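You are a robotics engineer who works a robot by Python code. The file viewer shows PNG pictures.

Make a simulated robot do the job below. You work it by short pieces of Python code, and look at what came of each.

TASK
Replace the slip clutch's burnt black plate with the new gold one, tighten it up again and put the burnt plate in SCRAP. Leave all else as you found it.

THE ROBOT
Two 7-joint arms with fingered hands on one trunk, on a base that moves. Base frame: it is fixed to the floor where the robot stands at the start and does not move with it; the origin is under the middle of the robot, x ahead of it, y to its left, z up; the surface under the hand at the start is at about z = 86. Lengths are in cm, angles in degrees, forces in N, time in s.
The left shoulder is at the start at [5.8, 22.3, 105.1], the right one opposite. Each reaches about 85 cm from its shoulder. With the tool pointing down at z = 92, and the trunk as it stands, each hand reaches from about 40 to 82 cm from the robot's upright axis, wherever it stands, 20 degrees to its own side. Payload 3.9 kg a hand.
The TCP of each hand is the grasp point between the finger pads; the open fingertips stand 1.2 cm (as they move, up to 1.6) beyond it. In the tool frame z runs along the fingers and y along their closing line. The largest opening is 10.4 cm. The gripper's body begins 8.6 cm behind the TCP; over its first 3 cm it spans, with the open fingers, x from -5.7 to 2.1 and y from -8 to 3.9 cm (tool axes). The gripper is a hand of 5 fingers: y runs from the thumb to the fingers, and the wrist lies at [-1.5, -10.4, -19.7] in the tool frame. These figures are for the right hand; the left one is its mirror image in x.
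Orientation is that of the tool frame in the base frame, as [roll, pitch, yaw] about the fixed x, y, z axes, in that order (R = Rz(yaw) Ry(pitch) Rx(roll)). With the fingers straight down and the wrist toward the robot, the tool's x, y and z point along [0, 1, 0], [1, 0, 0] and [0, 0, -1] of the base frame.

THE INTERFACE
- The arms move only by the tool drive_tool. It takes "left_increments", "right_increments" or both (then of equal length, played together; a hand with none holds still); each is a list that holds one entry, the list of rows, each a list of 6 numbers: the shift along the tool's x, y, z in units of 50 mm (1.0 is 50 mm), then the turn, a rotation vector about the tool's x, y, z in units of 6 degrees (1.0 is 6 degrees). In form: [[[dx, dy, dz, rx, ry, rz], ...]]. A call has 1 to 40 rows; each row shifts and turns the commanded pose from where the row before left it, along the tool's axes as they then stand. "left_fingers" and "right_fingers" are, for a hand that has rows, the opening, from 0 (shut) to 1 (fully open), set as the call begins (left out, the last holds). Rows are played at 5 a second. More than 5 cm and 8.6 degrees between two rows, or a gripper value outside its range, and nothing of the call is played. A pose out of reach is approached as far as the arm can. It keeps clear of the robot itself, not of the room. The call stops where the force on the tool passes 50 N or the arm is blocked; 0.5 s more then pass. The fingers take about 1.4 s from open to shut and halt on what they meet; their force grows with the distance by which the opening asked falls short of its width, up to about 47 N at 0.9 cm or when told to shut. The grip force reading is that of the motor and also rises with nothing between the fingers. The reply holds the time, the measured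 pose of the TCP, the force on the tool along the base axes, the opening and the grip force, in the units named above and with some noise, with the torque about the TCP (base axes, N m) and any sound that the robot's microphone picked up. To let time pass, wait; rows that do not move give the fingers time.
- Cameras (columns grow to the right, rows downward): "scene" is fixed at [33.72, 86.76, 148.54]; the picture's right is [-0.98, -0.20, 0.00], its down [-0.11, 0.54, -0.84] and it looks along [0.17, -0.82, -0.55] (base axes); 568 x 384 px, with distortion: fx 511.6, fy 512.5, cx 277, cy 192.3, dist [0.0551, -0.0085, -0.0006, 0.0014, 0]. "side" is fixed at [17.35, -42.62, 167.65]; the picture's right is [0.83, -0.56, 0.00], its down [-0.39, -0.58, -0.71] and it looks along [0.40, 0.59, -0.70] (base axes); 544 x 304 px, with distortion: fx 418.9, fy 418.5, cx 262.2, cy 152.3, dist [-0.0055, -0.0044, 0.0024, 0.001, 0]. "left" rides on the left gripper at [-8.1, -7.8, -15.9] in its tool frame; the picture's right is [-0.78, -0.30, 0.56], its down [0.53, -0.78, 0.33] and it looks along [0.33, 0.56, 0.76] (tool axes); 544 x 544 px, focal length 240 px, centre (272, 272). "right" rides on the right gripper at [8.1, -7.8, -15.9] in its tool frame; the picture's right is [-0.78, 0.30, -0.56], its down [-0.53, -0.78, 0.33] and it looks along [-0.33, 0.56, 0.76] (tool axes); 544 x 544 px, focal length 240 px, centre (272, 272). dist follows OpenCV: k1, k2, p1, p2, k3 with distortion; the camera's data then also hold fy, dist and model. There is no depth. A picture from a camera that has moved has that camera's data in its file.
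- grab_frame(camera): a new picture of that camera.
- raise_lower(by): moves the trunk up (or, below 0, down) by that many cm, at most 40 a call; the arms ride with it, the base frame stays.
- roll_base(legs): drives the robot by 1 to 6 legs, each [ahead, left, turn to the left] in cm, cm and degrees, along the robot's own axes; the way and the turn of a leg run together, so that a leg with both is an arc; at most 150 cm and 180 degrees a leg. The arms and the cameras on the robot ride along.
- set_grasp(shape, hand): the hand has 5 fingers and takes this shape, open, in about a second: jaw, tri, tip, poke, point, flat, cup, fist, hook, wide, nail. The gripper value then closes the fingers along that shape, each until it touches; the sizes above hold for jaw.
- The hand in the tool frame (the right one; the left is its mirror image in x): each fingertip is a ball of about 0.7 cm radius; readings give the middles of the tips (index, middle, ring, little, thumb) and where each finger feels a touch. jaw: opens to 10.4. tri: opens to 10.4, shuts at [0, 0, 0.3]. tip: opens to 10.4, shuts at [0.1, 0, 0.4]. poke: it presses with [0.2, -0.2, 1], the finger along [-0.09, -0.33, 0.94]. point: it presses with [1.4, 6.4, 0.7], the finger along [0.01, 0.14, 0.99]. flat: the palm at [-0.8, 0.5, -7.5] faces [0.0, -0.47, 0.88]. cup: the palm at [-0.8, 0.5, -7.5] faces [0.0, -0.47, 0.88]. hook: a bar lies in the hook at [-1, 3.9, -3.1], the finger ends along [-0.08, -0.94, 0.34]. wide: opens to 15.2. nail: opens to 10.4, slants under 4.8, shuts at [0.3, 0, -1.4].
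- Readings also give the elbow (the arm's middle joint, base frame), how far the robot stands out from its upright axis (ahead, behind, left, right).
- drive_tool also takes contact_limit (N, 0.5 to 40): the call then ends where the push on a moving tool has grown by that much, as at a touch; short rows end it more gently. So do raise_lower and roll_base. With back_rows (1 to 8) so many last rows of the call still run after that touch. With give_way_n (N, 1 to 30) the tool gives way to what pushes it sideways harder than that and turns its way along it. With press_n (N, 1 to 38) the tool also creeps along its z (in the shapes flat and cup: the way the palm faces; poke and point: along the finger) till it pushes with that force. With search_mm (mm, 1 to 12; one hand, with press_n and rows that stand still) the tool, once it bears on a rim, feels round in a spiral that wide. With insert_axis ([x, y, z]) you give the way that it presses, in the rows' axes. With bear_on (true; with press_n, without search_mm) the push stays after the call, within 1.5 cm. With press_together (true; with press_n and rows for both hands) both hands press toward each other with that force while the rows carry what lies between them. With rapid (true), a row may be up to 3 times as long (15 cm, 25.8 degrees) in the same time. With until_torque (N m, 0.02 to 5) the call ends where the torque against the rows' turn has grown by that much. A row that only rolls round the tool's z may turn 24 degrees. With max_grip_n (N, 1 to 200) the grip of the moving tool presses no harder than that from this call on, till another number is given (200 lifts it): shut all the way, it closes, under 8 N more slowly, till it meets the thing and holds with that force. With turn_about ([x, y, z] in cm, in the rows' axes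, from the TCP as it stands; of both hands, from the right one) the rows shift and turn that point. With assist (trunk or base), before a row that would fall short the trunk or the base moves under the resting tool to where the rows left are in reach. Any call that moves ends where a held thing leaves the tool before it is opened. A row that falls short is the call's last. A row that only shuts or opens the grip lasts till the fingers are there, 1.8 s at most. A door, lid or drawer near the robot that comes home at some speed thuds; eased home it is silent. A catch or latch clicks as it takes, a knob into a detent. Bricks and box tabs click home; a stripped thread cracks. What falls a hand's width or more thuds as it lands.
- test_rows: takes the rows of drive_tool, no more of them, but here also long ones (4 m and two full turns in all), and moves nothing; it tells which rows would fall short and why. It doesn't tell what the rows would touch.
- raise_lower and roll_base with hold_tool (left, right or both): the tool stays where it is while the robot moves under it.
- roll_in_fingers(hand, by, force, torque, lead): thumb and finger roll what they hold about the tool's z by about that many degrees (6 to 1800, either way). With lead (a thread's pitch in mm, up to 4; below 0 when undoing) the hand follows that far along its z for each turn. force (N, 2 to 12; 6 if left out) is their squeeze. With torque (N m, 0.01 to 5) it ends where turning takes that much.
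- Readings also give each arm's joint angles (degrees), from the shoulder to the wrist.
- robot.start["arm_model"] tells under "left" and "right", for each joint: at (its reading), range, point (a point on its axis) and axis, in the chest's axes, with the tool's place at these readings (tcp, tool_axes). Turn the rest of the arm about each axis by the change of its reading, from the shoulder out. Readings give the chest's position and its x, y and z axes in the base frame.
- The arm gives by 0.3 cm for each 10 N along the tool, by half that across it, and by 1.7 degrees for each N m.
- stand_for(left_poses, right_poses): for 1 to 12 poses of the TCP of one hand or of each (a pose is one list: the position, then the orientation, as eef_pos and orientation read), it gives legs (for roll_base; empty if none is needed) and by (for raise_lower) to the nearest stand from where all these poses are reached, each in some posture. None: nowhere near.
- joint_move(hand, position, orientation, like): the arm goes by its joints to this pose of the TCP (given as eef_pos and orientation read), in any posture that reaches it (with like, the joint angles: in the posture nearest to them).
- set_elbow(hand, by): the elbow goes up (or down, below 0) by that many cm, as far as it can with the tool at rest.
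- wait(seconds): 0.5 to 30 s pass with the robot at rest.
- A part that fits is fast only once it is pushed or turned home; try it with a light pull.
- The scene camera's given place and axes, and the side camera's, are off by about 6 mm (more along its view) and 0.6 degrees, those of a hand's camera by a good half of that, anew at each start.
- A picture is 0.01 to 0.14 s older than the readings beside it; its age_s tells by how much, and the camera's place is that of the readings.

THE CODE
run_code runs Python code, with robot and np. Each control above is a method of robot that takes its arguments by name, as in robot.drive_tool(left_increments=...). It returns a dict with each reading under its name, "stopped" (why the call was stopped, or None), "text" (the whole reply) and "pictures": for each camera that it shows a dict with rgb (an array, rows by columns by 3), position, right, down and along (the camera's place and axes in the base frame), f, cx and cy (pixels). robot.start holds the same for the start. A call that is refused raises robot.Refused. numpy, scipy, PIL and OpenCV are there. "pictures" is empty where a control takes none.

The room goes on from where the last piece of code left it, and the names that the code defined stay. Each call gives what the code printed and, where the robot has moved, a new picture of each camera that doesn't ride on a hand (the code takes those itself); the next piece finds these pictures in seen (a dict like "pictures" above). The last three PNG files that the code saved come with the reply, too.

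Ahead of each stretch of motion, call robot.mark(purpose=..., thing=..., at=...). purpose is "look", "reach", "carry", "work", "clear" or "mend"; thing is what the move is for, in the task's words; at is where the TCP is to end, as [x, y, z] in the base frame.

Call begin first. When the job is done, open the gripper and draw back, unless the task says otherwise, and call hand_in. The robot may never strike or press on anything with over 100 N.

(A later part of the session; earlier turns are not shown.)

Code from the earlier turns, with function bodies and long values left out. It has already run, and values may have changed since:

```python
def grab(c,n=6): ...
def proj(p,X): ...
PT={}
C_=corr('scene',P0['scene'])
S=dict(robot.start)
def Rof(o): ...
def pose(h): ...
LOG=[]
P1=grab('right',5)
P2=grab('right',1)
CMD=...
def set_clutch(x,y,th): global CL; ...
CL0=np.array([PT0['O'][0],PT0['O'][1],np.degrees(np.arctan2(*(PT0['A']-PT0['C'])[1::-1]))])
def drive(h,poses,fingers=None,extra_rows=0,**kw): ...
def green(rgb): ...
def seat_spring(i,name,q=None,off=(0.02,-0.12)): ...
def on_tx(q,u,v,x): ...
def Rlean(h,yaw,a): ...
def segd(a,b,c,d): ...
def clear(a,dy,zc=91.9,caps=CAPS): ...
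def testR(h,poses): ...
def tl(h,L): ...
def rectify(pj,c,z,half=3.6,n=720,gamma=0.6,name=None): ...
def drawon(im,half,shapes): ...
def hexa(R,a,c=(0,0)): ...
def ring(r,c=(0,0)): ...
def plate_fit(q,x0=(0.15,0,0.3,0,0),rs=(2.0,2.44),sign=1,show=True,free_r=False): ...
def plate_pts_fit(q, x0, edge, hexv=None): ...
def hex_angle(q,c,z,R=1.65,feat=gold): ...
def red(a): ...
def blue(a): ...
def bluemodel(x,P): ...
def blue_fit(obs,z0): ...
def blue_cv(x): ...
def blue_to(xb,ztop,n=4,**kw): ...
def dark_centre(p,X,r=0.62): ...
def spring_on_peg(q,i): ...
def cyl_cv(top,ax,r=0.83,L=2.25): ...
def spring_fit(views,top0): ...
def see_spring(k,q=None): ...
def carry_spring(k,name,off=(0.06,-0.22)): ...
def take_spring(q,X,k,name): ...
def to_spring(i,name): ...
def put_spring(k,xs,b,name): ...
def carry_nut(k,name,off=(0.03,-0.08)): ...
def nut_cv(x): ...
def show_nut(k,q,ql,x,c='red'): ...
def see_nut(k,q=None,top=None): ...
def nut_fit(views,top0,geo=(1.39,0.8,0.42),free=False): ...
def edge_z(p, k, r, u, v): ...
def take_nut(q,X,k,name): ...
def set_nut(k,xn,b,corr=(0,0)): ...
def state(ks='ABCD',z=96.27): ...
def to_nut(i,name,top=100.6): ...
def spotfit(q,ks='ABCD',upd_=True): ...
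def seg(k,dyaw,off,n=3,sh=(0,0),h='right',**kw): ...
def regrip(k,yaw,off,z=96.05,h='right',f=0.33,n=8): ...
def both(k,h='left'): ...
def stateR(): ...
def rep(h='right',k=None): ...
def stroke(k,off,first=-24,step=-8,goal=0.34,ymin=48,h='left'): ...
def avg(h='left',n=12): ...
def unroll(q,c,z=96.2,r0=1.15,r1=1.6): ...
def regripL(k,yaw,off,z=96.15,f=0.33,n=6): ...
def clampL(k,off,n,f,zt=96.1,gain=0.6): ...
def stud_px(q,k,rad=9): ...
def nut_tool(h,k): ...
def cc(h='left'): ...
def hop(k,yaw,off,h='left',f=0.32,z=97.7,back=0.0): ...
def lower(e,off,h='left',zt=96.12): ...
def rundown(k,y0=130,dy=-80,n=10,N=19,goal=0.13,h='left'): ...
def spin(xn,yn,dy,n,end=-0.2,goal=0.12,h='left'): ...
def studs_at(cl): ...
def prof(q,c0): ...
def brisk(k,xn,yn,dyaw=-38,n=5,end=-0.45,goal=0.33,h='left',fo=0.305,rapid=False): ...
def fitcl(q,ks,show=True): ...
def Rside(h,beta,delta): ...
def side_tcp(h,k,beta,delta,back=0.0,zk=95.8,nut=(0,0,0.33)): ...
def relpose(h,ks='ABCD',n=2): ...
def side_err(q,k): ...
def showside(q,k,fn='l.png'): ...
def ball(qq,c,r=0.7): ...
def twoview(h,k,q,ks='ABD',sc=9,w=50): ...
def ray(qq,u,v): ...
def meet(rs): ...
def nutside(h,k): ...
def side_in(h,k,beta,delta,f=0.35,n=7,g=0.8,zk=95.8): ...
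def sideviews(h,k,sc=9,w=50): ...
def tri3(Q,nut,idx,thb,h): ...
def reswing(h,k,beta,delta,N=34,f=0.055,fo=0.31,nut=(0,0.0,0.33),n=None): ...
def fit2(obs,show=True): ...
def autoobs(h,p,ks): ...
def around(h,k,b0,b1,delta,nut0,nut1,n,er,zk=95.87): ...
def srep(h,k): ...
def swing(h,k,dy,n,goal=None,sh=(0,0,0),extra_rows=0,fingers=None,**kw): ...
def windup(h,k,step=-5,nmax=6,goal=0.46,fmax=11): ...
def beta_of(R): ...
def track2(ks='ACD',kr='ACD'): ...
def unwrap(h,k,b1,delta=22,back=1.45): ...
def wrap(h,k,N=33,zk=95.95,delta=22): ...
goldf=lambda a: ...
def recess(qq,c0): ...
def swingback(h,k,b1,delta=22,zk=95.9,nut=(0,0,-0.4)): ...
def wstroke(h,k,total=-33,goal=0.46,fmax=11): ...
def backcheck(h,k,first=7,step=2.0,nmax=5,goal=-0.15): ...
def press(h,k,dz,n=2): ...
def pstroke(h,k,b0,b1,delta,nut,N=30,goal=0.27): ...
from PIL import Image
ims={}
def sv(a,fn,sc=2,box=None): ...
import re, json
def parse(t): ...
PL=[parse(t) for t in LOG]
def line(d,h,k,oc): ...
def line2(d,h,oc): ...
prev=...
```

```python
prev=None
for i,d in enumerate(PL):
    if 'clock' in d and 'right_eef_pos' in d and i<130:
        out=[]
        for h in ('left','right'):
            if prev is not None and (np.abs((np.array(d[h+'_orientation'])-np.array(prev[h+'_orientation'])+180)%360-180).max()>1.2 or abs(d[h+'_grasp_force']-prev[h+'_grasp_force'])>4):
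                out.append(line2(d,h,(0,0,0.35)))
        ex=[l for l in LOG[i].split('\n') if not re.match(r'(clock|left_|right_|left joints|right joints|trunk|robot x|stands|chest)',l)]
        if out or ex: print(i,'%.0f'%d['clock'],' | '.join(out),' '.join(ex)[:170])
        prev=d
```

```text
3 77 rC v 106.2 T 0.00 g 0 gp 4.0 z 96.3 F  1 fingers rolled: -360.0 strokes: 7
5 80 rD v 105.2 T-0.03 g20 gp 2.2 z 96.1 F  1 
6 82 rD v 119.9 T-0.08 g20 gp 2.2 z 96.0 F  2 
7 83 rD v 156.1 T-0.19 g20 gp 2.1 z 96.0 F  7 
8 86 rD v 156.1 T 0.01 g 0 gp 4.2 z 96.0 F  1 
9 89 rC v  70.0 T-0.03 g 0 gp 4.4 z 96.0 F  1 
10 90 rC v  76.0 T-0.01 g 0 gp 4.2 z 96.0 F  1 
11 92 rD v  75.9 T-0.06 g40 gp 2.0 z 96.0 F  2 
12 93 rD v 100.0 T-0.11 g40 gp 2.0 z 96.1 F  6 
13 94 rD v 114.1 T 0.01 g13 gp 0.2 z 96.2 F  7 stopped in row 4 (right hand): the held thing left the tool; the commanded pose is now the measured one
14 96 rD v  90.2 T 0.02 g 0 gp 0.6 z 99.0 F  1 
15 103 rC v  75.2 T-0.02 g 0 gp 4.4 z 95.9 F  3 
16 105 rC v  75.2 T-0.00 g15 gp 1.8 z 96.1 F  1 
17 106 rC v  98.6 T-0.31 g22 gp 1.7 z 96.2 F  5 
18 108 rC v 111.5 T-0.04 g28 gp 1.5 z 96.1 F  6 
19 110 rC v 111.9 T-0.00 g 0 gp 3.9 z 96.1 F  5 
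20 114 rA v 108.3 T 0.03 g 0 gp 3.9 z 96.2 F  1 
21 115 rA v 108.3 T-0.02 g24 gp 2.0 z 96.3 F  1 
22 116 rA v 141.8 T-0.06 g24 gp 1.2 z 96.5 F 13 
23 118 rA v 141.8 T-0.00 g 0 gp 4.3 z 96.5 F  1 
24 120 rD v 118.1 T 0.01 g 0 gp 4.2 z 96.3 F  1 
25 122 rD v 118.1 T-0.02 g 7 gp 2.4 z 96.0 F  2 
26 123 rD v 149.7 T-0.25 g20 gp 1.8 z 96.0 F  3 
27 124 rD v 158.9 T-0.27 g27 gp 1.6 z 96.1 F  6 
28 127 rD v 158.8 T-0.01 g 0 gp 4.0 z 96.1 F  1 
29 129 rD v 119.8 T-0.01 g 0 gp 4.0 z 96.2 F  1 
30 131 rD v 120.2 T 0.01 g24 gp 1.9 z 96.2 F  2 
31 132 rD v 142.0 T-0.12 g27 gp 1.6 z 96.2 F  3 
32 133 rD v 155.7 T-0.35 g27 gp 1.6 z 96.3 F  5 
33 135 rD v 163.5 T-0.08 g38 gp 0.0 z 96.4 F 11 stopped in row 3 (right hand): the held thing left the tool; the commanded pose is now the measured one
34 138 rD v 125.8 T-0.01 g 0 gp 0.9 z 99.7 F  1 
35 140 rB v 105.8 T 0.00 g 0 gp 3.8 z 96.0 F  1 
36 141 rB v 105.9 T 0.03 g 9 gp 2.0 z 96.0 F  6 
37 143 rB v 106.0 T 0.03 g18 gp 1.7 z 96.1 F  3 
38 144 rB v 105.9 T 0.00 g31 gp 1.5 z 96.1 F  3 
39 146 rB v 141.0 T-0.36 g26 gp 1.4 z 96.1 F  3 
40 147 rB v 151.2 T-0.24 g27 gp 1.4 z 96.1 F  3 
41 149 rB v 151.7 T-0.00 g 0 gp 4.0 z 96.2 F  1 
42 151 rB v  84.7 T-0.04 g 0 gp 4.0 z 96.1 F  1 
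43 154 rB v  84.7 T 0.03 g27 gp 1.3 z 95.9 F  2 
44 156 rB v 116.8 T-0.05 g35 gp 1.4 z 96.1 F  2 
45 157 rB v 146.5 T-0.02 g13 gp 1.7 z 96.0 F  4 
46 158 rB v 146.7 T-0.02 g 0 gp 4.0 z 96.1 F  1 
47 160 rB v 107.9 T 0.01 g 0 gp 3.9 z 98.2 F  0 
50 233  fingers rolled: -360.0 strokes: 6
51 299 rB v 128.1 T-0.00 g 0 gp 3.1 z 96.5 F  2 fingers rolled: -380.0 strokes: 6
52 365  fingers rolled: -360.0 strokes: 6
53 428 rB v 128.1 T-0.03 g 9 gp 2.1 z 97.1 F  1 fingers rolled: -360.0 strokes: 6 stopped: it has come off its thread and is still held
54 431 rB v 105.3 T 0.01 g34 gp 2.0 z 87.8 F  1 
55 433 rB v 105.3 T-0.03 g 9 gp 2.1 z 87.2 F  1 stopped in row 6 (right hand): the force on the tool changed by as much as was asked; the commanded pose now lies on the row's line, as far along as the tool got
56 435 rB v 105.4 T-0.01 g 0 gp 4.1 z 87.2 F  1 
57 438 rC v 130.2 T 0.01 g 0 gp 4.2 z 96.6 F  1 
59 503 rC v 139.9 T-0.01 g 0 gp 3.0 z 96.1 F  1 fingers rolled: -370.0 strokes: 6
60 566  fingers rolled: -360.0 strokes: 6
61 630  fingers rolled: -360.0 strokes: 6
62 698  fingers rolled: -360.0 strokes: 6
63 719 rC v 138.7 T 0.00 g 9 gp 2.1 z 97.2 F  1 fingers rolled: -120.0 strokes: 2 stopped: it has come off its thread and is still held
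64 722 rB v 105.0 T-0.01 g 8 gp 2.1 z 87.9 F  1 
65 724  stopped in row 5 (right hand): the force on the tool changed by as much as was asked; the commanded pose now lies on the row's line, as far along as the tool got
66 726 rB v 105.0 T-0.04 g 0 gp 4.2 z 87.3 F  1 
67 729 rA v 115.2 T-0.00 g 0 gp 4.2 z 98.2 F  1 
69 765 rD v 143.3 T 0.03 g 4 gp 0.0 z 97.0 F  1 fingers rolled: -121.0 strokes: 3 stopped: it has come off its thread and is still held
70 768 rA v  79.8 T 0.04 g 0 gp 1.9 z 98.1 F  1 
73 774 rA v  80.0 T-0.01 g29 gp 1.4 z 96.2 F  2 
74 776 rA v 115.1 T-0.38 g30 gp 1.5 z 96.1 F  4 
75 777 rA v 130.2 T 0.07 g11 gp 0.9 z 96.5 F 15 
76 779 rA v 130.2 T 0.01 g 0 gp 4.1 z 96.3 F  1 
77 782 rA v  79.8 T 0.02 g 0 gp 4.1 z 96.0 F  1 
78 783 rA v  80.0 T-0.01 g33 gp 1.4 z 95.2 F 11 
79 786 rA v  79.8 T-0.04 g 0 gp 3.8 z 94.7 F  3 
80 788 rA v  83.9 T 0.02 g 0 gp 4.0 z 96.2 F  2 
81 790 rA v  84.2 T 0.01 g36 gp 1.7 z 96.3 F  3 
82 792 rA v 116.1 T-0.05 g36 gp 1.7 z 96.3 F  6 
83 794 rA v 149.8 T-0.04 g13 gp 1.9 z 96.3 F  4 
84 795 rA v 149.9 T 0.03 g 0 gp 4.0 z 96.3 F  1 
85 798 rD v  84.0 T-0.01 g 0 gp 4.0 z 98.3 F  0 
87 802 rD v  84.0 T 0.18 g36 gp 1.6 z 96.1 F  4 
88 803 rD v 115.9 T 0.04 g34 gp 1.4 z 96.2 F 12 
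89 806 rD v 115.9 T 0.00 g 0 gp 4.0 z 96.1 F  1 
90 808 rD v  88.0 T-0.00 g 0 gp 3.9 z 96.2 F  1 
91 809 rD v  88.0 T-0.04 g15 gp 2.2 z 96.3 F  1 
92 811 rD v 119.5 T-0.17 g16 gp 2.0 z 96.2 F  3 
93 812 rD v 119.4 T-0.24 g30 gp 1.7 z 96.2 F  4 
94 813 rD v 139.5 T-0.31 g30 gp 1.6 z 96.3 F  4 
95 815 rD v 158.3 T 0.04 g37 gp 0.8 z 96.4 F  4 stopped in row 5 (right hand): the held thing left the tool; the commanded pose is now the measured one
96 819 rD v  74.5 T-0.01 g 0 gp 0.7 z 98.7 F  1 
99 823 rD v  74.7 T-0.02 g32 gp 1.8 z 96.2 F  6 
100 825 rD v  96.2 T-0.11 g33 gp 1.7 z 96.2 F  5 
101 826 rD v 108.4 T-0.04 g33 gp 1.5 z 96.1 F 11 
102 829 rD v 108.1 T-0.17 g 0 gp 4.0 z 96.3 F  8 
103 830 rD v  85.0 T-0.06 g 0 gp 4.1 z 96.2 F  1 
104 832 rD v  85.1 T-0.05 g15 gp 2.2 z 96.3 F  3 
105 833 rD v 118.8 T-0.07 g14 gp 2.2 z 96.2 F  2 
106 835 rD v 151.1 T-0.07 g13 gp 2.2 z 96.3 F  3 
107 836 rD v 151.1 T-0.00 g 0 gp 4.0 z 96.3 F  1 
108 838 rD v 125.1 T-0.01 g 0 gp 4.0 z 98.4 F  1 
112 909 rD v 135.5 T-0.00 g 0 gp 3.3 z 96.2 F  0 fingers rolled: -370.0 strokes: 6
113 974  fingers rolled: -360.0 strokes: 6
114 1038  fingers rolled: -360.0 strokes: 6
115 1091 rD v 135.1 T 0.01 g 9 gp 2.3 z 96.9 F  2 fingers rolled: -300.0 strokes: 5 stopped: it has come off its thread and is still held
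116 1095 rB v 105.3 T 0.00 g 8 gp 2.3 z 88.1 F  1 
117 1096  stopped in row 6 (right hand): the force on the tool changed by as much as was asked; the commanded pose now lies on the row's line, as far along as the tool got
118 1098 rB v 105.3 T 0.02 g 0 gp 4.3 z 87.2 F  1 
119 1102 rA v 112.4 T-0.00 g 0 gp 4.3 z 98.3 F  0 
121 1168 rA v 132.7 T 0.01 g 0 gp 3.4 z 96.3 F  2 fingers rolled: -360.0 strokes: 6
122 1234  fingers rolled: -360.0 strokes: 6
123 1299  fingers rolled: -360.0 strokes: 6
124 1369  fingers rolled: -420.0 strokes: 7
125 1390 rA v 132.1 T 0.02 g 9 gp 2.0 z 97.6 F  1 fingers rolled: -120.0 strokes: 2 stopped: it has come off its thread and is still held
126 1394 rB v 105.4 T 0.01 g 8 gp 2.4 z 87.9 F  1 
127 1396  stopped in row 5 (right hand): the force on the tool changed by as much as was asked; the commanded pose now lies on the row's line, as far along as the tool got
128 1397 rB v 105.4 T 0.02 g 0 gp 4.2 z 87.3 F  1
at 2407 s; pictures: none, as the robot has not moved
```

```python
for i,d in enumerate(PL):
    if 'clock' in d and i>=235 and i<284:
        ex=[l for l in LOG[i].split('\n') if not re.match(r'(clock|left_|right_|left joints|right joints|trunk|robot x|stands|chest)',l)]
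        print(i,'%.0f'%d['clock'],line2(d,'right',(0,0,0.35)),' '.join(ex)[:260])
```

```text
235 1674 rC v 105.3 T-0.03 g 0 gp 2.9 z 88.1 F  1 
236 1675 rC v 105.3 T 0.01 g 8 gp 0.8 z 88.1 F  1 
237 1676 rC v 105.3 T-0.00 g 7 gp 0.8 z 89.6 F  0 
238 1681 rC v 105.2 T-0.02 g 7 gp 0.6 z 98.5 F  1 
239 1683 rC v 105.3 T 0.02 g 8 gp 0.7 z 97.8 F  1 stopped in row 8 (right hand): the force on the tool changed by as much as was asked; the commanded pose now lies on the row's line, as far along as the tool got
240 1684 rC v 105.3 T-0.02 g 7 gp 0.7 z 98.0 F  1 
241 1689 rC v 105.3 T-0.00 g 7 gp 0.7 z 94.1 F  1 stopped in row 21 (right hand): the force on the tool changed by as much as was asked; the commanded pose now lies on the row's line, as far along as the tool got
242 1691 rC v 105.3 T 0.03 g 0 gp 3.1 z 94.0 F  1 
243 1694 rB v 105.3 T 0.04 g 0 gp 4.2 z 89.5 F  1 
244 1696 rB v 105.3 T-0.00 g 0 gp 4.2 z 89.5 F  1 
245 1698 rB v 105.3 T 0.00 g 0 gp 4.2 z 87.3 F  1 
246 1699 rB v 105.3 T-0.01 g 7 gp 2.1 z 87.4 F  1 
247 1704 rA v 105.3 T-0.03 g 8 gp 2.4 z 97.7 F  1 
248 1706 rA v 105.2 T-0.03 g 8 gp 2.5 z 96.8 F  2 
249 1707 rA v 105.2 T-0.05 g 8 gp 2.5 z 96.7 F  4 
250 1796 rA v  65.0 T-0.03 g 0 gp 3.5 z 96.0 F  1 fingers rolled: 1465.0 strokes: 33
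251 1797 rA v  65.0 T 0.01 g 8 gp 2.0 z 96.2 F  1 
252 1799 rA v 105.0 T-0.03 g 8 gp 2.0 z 96.3 F  2 
253 1823 rA v 105.0 T-0.02 g 0 gp 3.0 z 96.3 F  1 fingers rolled: -358.0 strokes: 12
254 1827 rB v 104.9 T 0.02 g 0 gp 4.1 z 89.5 F  1 
255 1828 rB v 105.0 T-0.01 g 0 gp 4.1 z 87.6 F  1 
256 1829 rB v 105.0 T 0.00 g 8 gp 2.0 z 87.4 F  1 
257 1833 rC v 105.0 T 0.02 g 8 gp 2.2 z 97.8 F  1 
258 1837 rC v 105.0 T-0.01 g 8 gp 2.1 z 96.7 F  1 stopped in row 13 (right hand): the force on the tool changed by as much as was asked; the commanded pose now lies on the row's line, as far along as the tool got
259 1884 rC v 104.9 T 0.03 g 0 gp 2.8 z 96.3 F  1 fingers rolled: 1019.0 strokes: 24
260 1912 rC v  62.2 T 0.01 g 0 gp 3.1 z 96.1 F  1 fingers rolled: 174.0 strokes: 6 stopped: the twist at the wrist rose to the torque asked for
261 1916 rB v 105.0 T-0.04 g 0 gp 4.1 z 89.8 F  1 
262 1918 rB v 105.0 T 0.01 g 0 gp 4.1 z 87.4 F  1 
263 1919 rB v 105.0 T-0.01 g 7 gp 2.2 z 87.4 F  1 
264 1923 rD v 105.0 T-0.01 g 8 gp 2.6 z 97.9 F  1 
265 1926 rD v 104.9 T 0.00 g 8 gp 2.5 z 96.5 F  2 
266 1976 rD v 104.9 T-0.02 g 0 gp 3.3 z 96.2 F  1 fingers rolled: 1019.0 strokes: 25
267 2013 rD v 107.1 T 0.04 g 0 gp 3.2 z 96.0 F  1 fingers rolled: 207.0 strokes: 7 stopped: the twist at the wrist rose to the torque asked for
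268 2018 rB v 105.2 T 0.01 g 0 gp 3.8 z 89.8 F  1 
269 2019 rB v 105.2 T 0.02 g 0 gp 3.8 z 87.3 F  0 
270 2020 rB v 105.2 T-0.04 g 8 gp 2.5 z 87.5 F  1 
271 2025 rB v 105.2 T 0.03 g 7 gp 2.5 z 97.9 F  1 
272 2028 rB v 105.2 T-0.00 g 8 gp 2.4 z 96.9 F  1 stopped in row 13 (right hand): the force on the tool changed by as much as was asked; the commanded pose now lies on the row's line, as far along as the tool got
273 2080 rB v 105.2 T-0.06 g 0 gp 2.7 z 96.5 F  1 fingers rolled: 1021.0 strokes: 26
274 2081 rB v 105.2 T 0.02 g 0 gp 3.0 z 96.2 F  1 
275 2108 rB v  55.9 T 0.02 g 0 gp 3.2 z 96.1 F  1 fingers rolled: 109.0 strokes: 4 stopped: the twist at the wrist rose to the torque asked for
276 2111 rA v 110.0 T 0.01 g 0 gp 3.5 z 98.0 F  1 
277 2112 rA v 110.0 T-0.01 g 0 gp 3.5 z 96.4 F  1 
278 2147 rA v  68.0 T-0.00 g 0 gp 3.5 z 96.1 F  1 fingers rolled: 300.0 strokes: 9 stopped: the twist at the wrist rose to the torque asked for
279 2149 rA v  95.0 T 0.02 g 0 gp 3.4 z 99.2 F  1 
280 2150 rA v  95.3 T 0.00 g 0 gp 9.3 z 99.2 F  1 
281 2152 rA v 128.1 T-0.05 g 0 gp 3.8 z 98.0 F  1 
282 2153 rA v 128.1 T 0.01 g 0 gp 3.8 z 96.2 F  1 
283 2154 rA v 128.1 T 0.00 g30 gp 1.7 z 96.2 F  1
at 2407 s; pictures: none, as the robot has not moved
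```

```python
OC=np.array([-0.25,0,-1.9])
robot.mark(purpose='work',thing='slip clutch nut B: tighten',at=[50.7,9.4,95.3])
p0,R0=CMD['right']
r=drive('right',[(p0+[0,0,0.3],R0)],0.0,extra_rows=2,max_grip_n=45); Tn,F=srep('right','B')
for i in range(4):
    if Tn>0.58 or abs(F[1])>11 or abs(F[2])>14: break
    prev=Tn
    r,Tn,F=swing('right','B',-2.5,1,extra_rows=2)
    print('   left F',S['left_force'],'right F',S['right_force'])
    if r['stopped'] or Tn<prev-0.05: break
```

```text
right t 2407.5 pos [50.55, 9.4, 95.23] ori [-179.8, -67.2, 118.2] F [0.6, 1.4, 11.3] T [-0.32, -0.22, 0.35] gap 1.22 grip 45.3 stopped None
    err [-0.19  0.21  0.71]
  >> beta 118.4 Tnut 0.33 Ftool [10.8  1.2 -3.5] g 45.3 tips [0.28, 0.17, -0.04] [0.24, -0.88, 0.02] touch [[0.3, 0.69, -1.01], [-0.72, 0.18, -3.34], -, -, [0.19, -1.29, -1.55]] nut [-0.23 -0.36 -2.01]
right t 2408.2 pos [50.63, 9.37, 95.27] ori [179.9, -67.4, 116.3] F [0.4, -1.5, 10.4] T [-0.31, -0.21, 0.5] gap 1.22 grip 45.3 stopped None
    err [-0.18  0.14  0.75]
  >> beta 116.2 Tnut 0.51 Ftool [ 9.  -0.3 -5.4] g 45.3 tips [0.28, 0.17, -0.04] [0.13, -0.85, -0.01] touch [[0.3, 0.66, -1.0], [-0.64, 0.27, -3.28], -, -, [0.24, -1.26, -1.34]] nut [-0.24 -0.34 -1.95]
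   left F [0.7, -0.7, 0.5] right F [0.4, -1.5, 10.4]
right t 2408.9 pos [50.66, 9.28, 95.19] ori [179.3, -67.6, 114.1] F [3.8, 0.0, 10.7] T [-0.4, -0.17, 0.73] gap 1.22 grip 44.8 stopped None
    err [-0.23  0.02  0.67]
  >> beta 113.3 Tnut 0.67 Ftool [ 9.3  3.5 -5.5] g 44.8 tips [0.28, 0.17, -0.04] [0.24, -1.01, 0.0] touch [[0.25, 0.65, -1.0], [-0.69, 0.3, -3.18], -, -, [0.07, -1.19, -1.34]] nut [-0.13 -0.24 -1.91]
   left F [1.3, 1.3, 0.1] right F [3.8, 0.0, 10.7]
at 2409 s; pictures: scene, side
```

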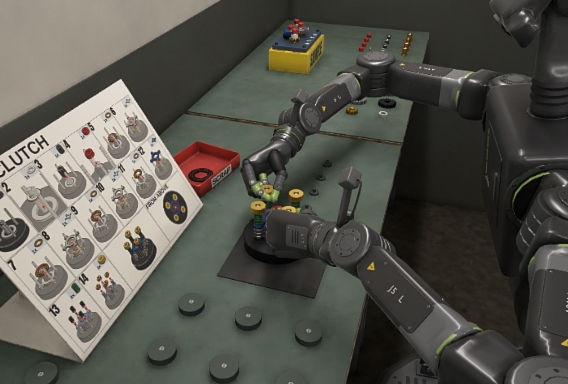

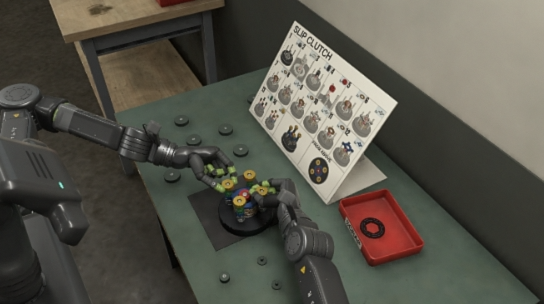

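```python
print(LOG[-1][-300:])
r,Tn,F=swing('right','B',9,2,extra_rows=1)
for i in range(4):
    if Tn<-0.14: break
    r,Tn,F=swing('right','B',2.0,1,extra_rows=1)
```

```text
ints allow a turn about the tool's z of: [150.0, -20.0]
trunk travel left (down, up): [-17.4, 21.7]
robot x, y, heading: [-0.0, 0.05, 0.0]
stands out: [58.1, 42.4, 61.0, 45.1]
chest position: [1.99, 0.13, 105.73]
chest axes: [[0.9861, 0.0, -0.1663], [-0.0001, 1.0, -0.0009], [0.1663, 0.0009, 0.9861]]
right t 2409.9 pos [50.36, 9.29, 95.21] ori [-179.9, -67.6, 121.7] F [-1.7, 2.1, 8.9] T [-0.26, -0.23, 0.03] gap 1.22 grip 45.0 stopped None
    err [-0.27  0.17  0.69]
  >> beta 121.8 Tnut 0.04 Ftool [ 9.2 -0.3 -0.9] g 45.0 tips [0.25, -0.05, -0.15] [0.3, -0.87, 0.01] touch [[0.31, 1.03, -1.48], [-0.68, 0.09, -3.41], -, -, [0.18, -1.29, -1.49]] nut [-0.19 -0.26 -2.01]
right t 2410.5 pos [50.25, 9.44, 95.14] ori [179.1, -67.7, 124.3] F [-0.9, 0.5, 8.3] T [-0.22, -0.31, -0.03] gap 1.23 grip 44.8 stopped None
    err [-0.32  0.35  0.62]
  >> beta 123.3 Tnut -0.02 Ftool [ 8.  -0.4 -2.3] g 44.8 tips [0.25, -0.05, -0.15] [0.3, -0.87, 0.01] touch [[0.4, 0.99, -1.34], [-0.67, 0.09, -3.37], -, -, [0.37, -1.37, -1.48]] nut [-0.19 -0.3  -2.2 ]
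right t 2410.9 pos [50.17, 9.27, 95.15] ori [179.2, -67.4, 126.1] F [-2.4, -0.1, 9.7] T [-0.22, -0.33, -0.09] gap 1.24 grip 44.8 stopped None
    err [-0.35  0.22  0.63]
  >> beta 125.2 Tnut -0.05 Ftool [ 9.5 -2.  -2.5] g 44.8 tips [0.25, -0.05, -0.15] [0.44, -0.87, -0.02] touch [[0.27, 0.94, -1.31], [-0.74, 0.07, -3.35], -, -, [0.29, -1.28, -1.49]] nut [-0.17 -0.2  -2.1 ]
right t 2411.4 pos [50.25, 9.09, 95.17] ori [179.8, -67.7, 127.5] F [-2.3, -1.6, 9.4] T [-0.19, -0.34, -0.09] gap 1.24 grip 45.7 stopped None
    err [-0.22  0.08  0.65]
  >> beta 127.3 Tnut -0.04 Ftool [ 8.7 -2.8 -3.5] g 45.7 tips [0.25, -0.05, -0.15] [0.44, -0.87, -0.02] touch [[0.26, 1.05, -1.39], [-0.64, 0.15, -3.39], -, -, [0.25, -1.17, -1.52]] nut [-0.1  -0.23 -1.91]
right t 2412.3 pos [50.21, 9.3, 95.27] ori [179.5, -67.7, 129.9] F [-2.6, -2.7, 9.8] T [-0.16, -0.35, -0.13] gap 1.24 grip 45.3 stopped None
    err [-0.21  0.33  0.75]
  >> beta 129.4 Tnut -0.06 Ftool [ 8.9 -3.7 -4.1] g 45.3 tips [0.25, -0.05, -0.15] [0.44, -0.87, -0.02] touch [[0.28, 0.98, -1.41], [-0.72, 0.13, -3.4], -, -, [0.33, -1.29, -1.55]] nut [-0.26 -0.4  -2.03]
at 2412 s; pictures: scene, side
```

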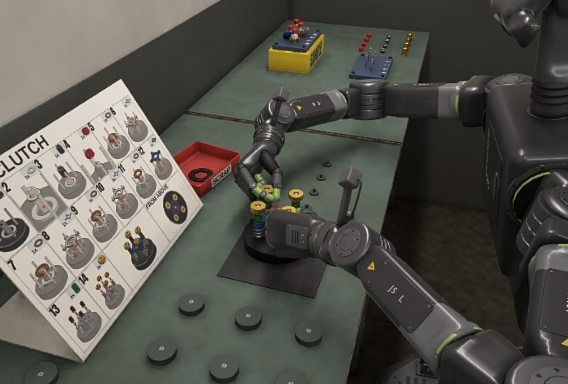

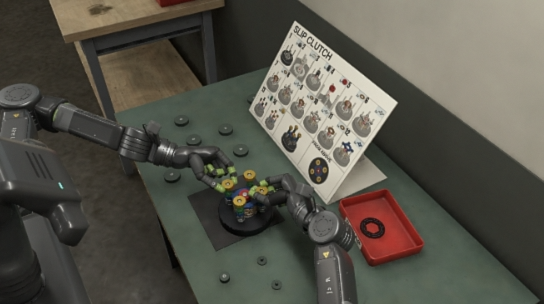

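```python
r,Tn,F=swing('right','B',-11,2,extra_rows=1)
OC=np.array([0,0,0.35])
robot.mark(purpose='work',thing='slip clutch nut D: tighten',at=[45.8,13.7,95.95])
for st in (-6,-5,-5):
    F=pose('left')[1].T@np.array(S['left_force'])
    r,Tn,F=swing('left','D',st,1,sh=tuple(np.clip(F*0.015,-0.08,0.08)*(np.abs(F)>3)),extra_rows=1)
    if Tn>0.27 or np.linalg.norm(F)>8: break
```

```text
right t 2413.2 pos [50.4, 9.31, 95.26] ori [179.6, -67.7, 119.4] F [-0.4, -1.7, 9.8] T [-0.27, -0.28, 0.32] gap 1.25 grip 45.1 stopped None
    err [-0.31  0.14  0.74]
  >> beta 119.0 Tnut 0.34 Ftool [ 8.6 -1.1 -4.9] g 45.1 tips [0.25, -0.05, -0.15] [0.37, -0.9, -0.02] touch [[0.28, 1.16, -1.58], [-0.67, 0.15, -3.3], -, -, [0.27, -1.3, -1.53]] nut [-0.23 -0.21 -2.  ]
left t 2414.7 pos [45.97, 13.68, 95.88] ori [-179.6, 65.4, 93.9] F [1.7, 0.3, 1.7] T [-0.01, -0.06, 0.08] gap 2.17 grip 30.4 stopped None
    err [-0.13 -0.2   0.2 ]
  >> beta -86.5 Tnut 0.07 Ftool [-1.5  1.7 -0.9] g 30.4 tips [0.01, 1.8, 0.25] [-0.1, -1.77, 0.2] touch [[0.01, 1.55, 0.28], -, -, -, [-0.12, -1.37, 0.14]] nut [ 0.   -0.13  0.19]
left t 2415.4 pos [45.97, 13.68, 95.86] ori [-179.2, 65.8, 89.1] F [3.2, -0.3, 2.9] T [0.02, -0.08, 0.1] gap 2.17 grip 30.0 stopped None
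    err [-0.16 -0.2   0.18]
  >> beta -91.8 Tnut 0.09 Ftool [-2.7  3.2 -1. ] g 30.0 tips [0.01, 1.8, 0.25] [-0.1, -1.77, 0.2] touch [[-0.03, 1.48, 0.26], -, -, -, [-0.17, -1.38, 0.16]] nut [-0.02 -0.12  0.19]
left t 2416.2 pos [46.0, 13.64, 95.83] ori [-179.7, 65.5, 84.0] F [1.7, 1.9, 0.6] T [0.05, -0.05, 0.25] gap 2.2 grip 29.7 stopped None
    err [-0.2  -0.23  0.15]
  >> beta -96.3 Tnut 0.25 Ftool [ 0.3  1.5 -2.1] g 29.7 tips [0.01, 1.8, 0.25] [-0.18, -1.85, 0.18] touch [[0.02, 1.39, 0.33], -, -, -, [-0.17, -1.3, 0.23]] nut [-0.04 -0.13  0.15]
at 2416 s; pictures: scene, side
```

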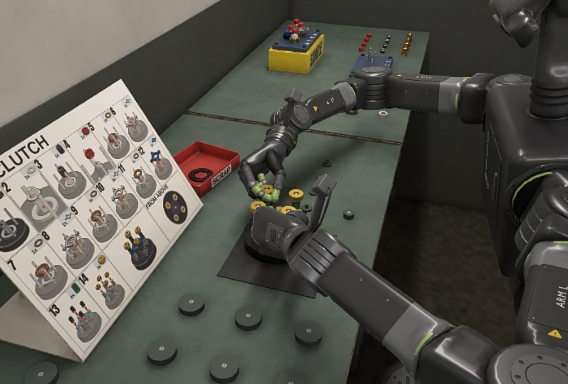

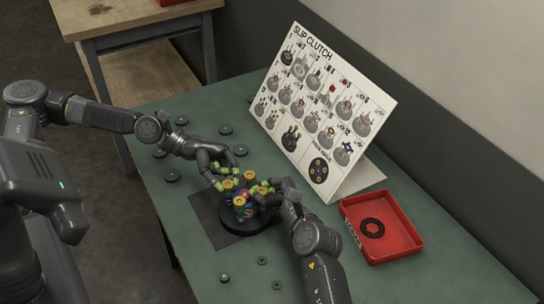

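```python
def haspic(v,d=0):
    if isinstance(v,dict):
        if 'rgb' in v: return 1
        if d<2: return sum(haspic(x,d+1) for x in v.values())
    if isinstance(v,(list,tuple)) and d<2 and len(v)<50: return sum(haspic(x,d+1) for x in v)
    return 0
for k,v in list(globals().items()):
    n=haspic(v)
    if n:
        if isinstance(v,dict) and 'rgb' in v: print(k,np.round(v['position'],1),np.round(v['along'],2),v['rgb'].shape[:2])
        else: print(k,'container',n, list(v.keys()) if isinstance(v,dict) else len(v))
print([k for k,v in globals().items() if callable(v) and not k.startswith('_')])
```

```text
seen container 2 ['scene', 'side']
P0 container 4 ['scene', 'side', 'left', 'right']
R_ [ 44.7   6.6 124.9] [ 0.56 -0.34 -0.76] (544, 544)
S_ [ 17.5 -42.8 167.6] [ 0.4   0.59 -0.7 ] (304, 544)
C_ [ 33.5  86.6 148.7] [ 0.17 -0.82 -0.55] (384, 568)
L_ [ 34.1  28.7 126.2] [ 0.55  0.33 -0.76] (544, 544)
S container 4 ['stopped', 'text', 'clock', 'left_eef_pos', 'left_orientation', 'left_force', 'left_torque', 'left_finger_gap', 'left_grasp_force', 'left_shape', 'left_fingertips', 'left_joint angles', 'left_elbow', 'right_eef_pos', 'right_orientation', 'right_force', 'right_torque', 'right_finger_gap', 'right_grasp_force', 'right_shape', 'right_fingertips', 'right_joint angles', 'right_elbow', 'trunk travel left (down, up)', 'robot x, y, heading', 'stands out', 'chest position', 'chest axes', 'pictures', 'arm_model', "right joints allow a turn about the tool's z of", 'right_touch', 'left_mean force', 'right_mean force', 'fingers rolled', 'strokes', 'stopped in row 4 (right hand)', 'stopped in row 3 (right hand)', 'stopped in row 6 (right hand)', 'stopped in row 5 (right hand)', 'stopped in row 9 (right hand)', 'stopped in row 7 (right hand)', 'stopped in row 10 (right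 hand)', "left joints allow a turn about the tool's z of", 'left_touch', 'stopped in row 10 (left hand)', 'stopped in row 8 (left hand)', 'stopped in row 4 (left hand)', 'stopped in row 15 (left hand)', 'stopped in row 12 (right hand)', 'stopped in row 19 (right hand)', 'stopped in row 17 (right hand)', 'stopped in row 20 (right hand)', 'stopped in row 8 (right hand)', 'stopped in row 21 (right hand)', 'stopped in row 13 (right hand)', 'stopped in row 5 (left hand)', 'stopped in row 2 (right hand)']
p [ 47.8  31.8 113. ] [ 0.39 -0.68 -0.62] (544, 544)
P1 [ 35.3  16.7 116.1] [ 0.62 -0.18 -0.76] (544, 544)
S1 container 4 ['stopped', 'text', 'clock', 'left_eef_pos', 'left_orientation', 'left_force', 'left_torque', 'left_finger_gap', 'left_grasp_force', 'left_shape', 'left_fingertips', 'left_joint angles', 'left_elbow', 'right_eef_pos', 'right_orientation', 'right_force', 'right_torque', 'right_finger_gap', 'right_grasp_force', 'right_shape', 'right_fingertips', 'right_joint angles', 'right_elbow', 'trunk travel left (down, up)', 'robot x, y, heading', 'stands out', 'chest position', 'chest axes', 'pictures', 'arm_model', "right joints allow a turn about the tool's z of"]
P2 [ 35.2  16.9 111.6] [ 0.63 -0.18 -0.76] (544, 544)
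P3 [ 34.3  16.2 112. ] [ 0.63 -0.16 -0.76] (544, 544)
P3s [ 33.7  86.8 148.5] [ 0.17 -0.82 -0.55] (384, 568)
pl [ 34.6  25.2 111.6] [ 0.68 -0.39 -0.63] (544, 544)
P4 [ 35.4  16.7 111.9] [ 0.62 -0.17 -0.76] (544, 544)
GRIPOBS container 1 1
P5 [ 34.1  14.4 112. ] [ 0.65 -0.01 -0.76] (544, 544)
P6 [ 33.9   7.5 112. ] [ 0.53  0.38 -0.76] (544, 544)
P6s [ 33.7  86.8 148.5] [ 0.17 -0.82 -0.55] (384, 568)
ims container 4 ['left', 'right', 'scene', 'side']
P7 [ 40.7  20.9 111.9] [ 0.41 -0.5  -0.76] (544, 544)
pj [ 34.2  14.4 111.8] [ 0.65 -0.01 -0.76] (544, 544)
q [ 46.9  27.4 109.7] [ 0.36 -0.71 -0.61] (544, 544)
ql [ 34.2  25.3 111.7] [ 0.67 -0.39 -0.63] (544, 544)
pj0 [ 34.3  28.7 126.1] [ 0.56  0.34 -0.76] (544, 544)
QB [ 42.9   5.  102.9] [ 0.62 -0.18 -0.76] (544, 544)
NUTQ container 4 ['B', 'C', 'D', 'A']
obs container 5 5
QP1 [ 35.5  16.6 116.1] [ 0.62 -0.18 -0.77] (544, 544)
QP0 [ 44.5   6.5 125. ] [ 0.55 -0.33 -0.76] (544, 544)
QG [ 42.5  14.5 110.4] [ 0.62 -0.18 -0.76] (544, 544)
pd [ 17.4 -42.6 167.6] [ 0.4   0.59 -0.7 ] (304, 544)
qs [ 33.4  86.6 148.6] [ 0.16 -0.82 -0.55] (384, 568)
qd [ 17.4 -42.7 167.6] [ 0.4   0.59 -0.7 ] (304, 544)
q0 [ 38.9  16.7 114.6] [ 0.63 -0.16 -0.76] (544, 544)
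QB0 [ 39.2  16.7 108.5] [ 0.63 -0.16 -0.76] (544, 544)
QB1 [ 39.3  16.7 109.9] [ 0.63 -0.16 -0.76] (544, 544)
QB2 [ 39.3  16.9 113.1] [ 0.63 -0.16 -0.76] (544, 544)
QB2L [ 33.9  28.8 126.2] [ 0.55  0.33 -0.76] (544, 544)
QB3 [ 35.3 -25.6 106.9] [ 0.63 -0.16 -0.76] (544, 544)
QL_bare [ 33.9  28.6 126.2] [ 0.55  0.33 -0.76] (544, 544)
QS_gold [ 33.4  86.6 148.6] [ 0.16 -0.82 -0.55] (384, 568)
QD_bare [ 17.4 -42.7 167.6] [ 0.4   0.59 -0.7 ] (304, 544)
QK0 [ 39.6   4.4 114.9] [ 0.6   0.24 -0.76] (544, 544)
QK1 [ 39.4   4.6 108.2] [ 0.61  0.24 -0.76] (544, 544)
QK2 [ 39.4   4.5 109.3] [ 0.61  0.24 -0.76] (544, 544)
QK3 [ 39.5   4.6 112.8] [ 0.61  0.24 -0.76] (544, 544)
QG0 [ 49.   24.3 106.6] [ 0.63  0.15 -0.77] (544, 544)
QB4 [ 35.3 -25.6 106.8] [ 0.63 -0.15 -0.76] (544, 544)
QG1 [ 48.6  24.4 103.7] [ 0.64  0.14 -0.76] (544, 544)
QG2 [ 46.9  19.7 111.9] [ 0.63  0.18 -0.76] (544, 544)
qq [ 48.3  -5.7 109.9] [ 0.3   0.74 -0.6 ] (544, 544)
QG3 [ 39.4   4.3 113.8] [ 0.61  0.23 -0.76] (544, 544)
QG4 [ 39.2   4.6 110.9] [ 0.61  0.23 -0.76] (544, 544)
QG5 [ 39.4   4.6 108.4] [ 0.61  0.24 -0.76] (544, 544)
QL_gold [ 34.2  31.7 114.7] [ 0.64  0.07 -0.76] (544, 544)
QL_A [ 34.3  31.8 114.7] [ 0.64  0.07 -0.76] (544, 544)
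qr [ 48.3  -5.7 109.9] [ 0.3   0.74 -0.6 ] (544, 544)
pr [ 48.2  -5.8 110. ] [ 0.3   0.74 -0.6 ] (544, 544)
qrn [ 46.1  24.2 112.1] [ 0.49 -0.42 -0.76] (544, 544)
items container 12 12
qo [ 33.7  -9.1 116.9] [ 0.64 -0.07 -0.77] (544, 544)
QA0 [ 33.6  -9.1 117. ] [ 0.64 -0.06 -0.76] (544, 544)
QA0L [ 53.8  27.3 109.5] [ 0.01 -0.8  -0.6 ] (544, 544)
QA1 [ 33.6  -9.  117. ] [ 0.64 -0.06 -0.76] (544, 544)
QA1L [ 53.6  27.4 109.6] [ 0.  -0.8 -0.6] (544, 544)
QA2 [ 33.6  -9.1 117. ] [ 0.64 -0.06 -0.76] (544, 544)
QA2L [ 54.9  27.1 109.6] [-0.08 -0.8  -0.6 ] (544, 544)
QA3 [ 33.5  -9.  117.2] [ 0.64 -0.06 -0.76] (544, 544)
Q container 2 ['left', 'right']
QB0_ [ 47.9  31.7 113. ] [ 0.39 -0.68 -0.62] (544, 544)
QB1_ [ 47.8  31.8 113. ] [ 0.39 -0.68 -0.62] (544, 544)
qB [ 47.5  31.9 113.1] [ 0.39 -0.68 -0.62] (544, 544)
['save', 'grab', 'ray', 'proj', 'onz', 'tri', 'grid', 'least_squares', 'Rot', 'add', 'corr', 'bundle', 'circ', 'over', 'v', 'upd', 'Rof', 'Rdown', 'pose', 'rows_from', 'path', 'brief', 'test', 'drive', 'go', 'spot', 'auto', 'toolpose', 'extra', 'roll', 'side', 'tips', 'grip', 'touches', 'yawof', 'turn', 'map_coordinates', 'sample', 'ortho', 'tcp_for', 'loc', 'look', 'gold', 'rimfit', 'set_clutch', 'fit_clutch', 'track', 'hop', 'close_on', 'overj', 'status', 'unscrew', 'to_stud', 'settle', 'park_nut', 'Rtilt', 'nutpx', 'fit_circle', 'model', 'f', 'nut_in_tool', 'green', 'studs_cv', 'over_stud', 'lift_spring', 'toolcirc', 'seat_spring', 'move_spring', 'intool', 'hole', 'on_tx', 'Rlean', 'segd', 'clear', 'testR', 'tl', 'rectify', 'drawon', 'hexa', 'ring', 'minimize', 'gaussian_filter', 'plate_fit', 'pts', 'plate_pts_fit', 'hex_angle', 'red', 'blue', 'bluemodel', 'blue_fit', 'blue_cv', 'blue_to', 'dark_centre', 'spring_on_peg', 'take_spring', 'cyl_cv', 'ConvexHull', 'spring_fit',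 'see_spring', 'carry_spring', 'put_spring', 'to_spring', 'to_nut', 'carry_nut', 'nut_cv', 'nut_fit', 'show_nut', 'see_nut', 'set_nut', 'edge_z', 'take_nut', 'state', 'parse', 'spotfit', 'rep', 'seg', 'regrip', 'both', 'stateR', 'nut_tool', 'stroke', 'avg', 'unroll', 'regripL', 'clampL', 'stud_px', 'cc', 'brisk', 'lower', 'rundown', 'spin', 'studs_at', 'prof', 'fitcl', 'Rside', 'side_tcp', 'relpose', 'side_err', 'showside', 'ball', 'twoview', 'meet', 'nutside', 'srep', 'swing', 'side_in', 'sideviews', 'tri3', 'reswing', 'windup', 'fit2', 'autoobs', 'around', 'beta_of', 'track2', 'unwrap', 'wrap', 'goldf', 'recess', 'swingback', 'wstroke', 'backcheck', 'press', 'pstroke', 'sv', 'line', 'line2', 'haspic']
at 2416 s; pictures: none, as the robot has not moved
```

```python
def crop(q,pt,w,sc):
    u,v_=proj(q,pt)[0]
    im=Image.fromarray(np.clip(q['rgb'],0,255).astype(np.uint8)).crop((int(u-w),int(v_-w),int(u+w),int(v_+w)))
    return im.resize((2*w*sc,2*w*sc),Image.LANCZOS)
PLn=grab('left',12); PRn=grab('right',12); PSn=grab('scene',12)
c0=[CL0[0],CL0[1],92.5]; c1=[CL[0],CL[1],92.5]
def row(ims,fn):
    W=sum(i.width for i in ims); H=max(i.height for i in ims); o=Image.new('RGB',(W,H)); x=0
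    for i in ims: o.paste(i,(x,0)); x+=i.width
    o.save(fn)
row([crop(PRn,c1,90,5),crop(PLn,c1,90,5)],'a.png')
row([crop(P2,c0,90,5),crop(P1,c0,90,5)],'b.png')
row([crop(C_,c0,50,9),crop(PSn,c1,50,9)],'c.png')
```

```text
at 2416 s; pictures: a.png, b.png, c.png
```

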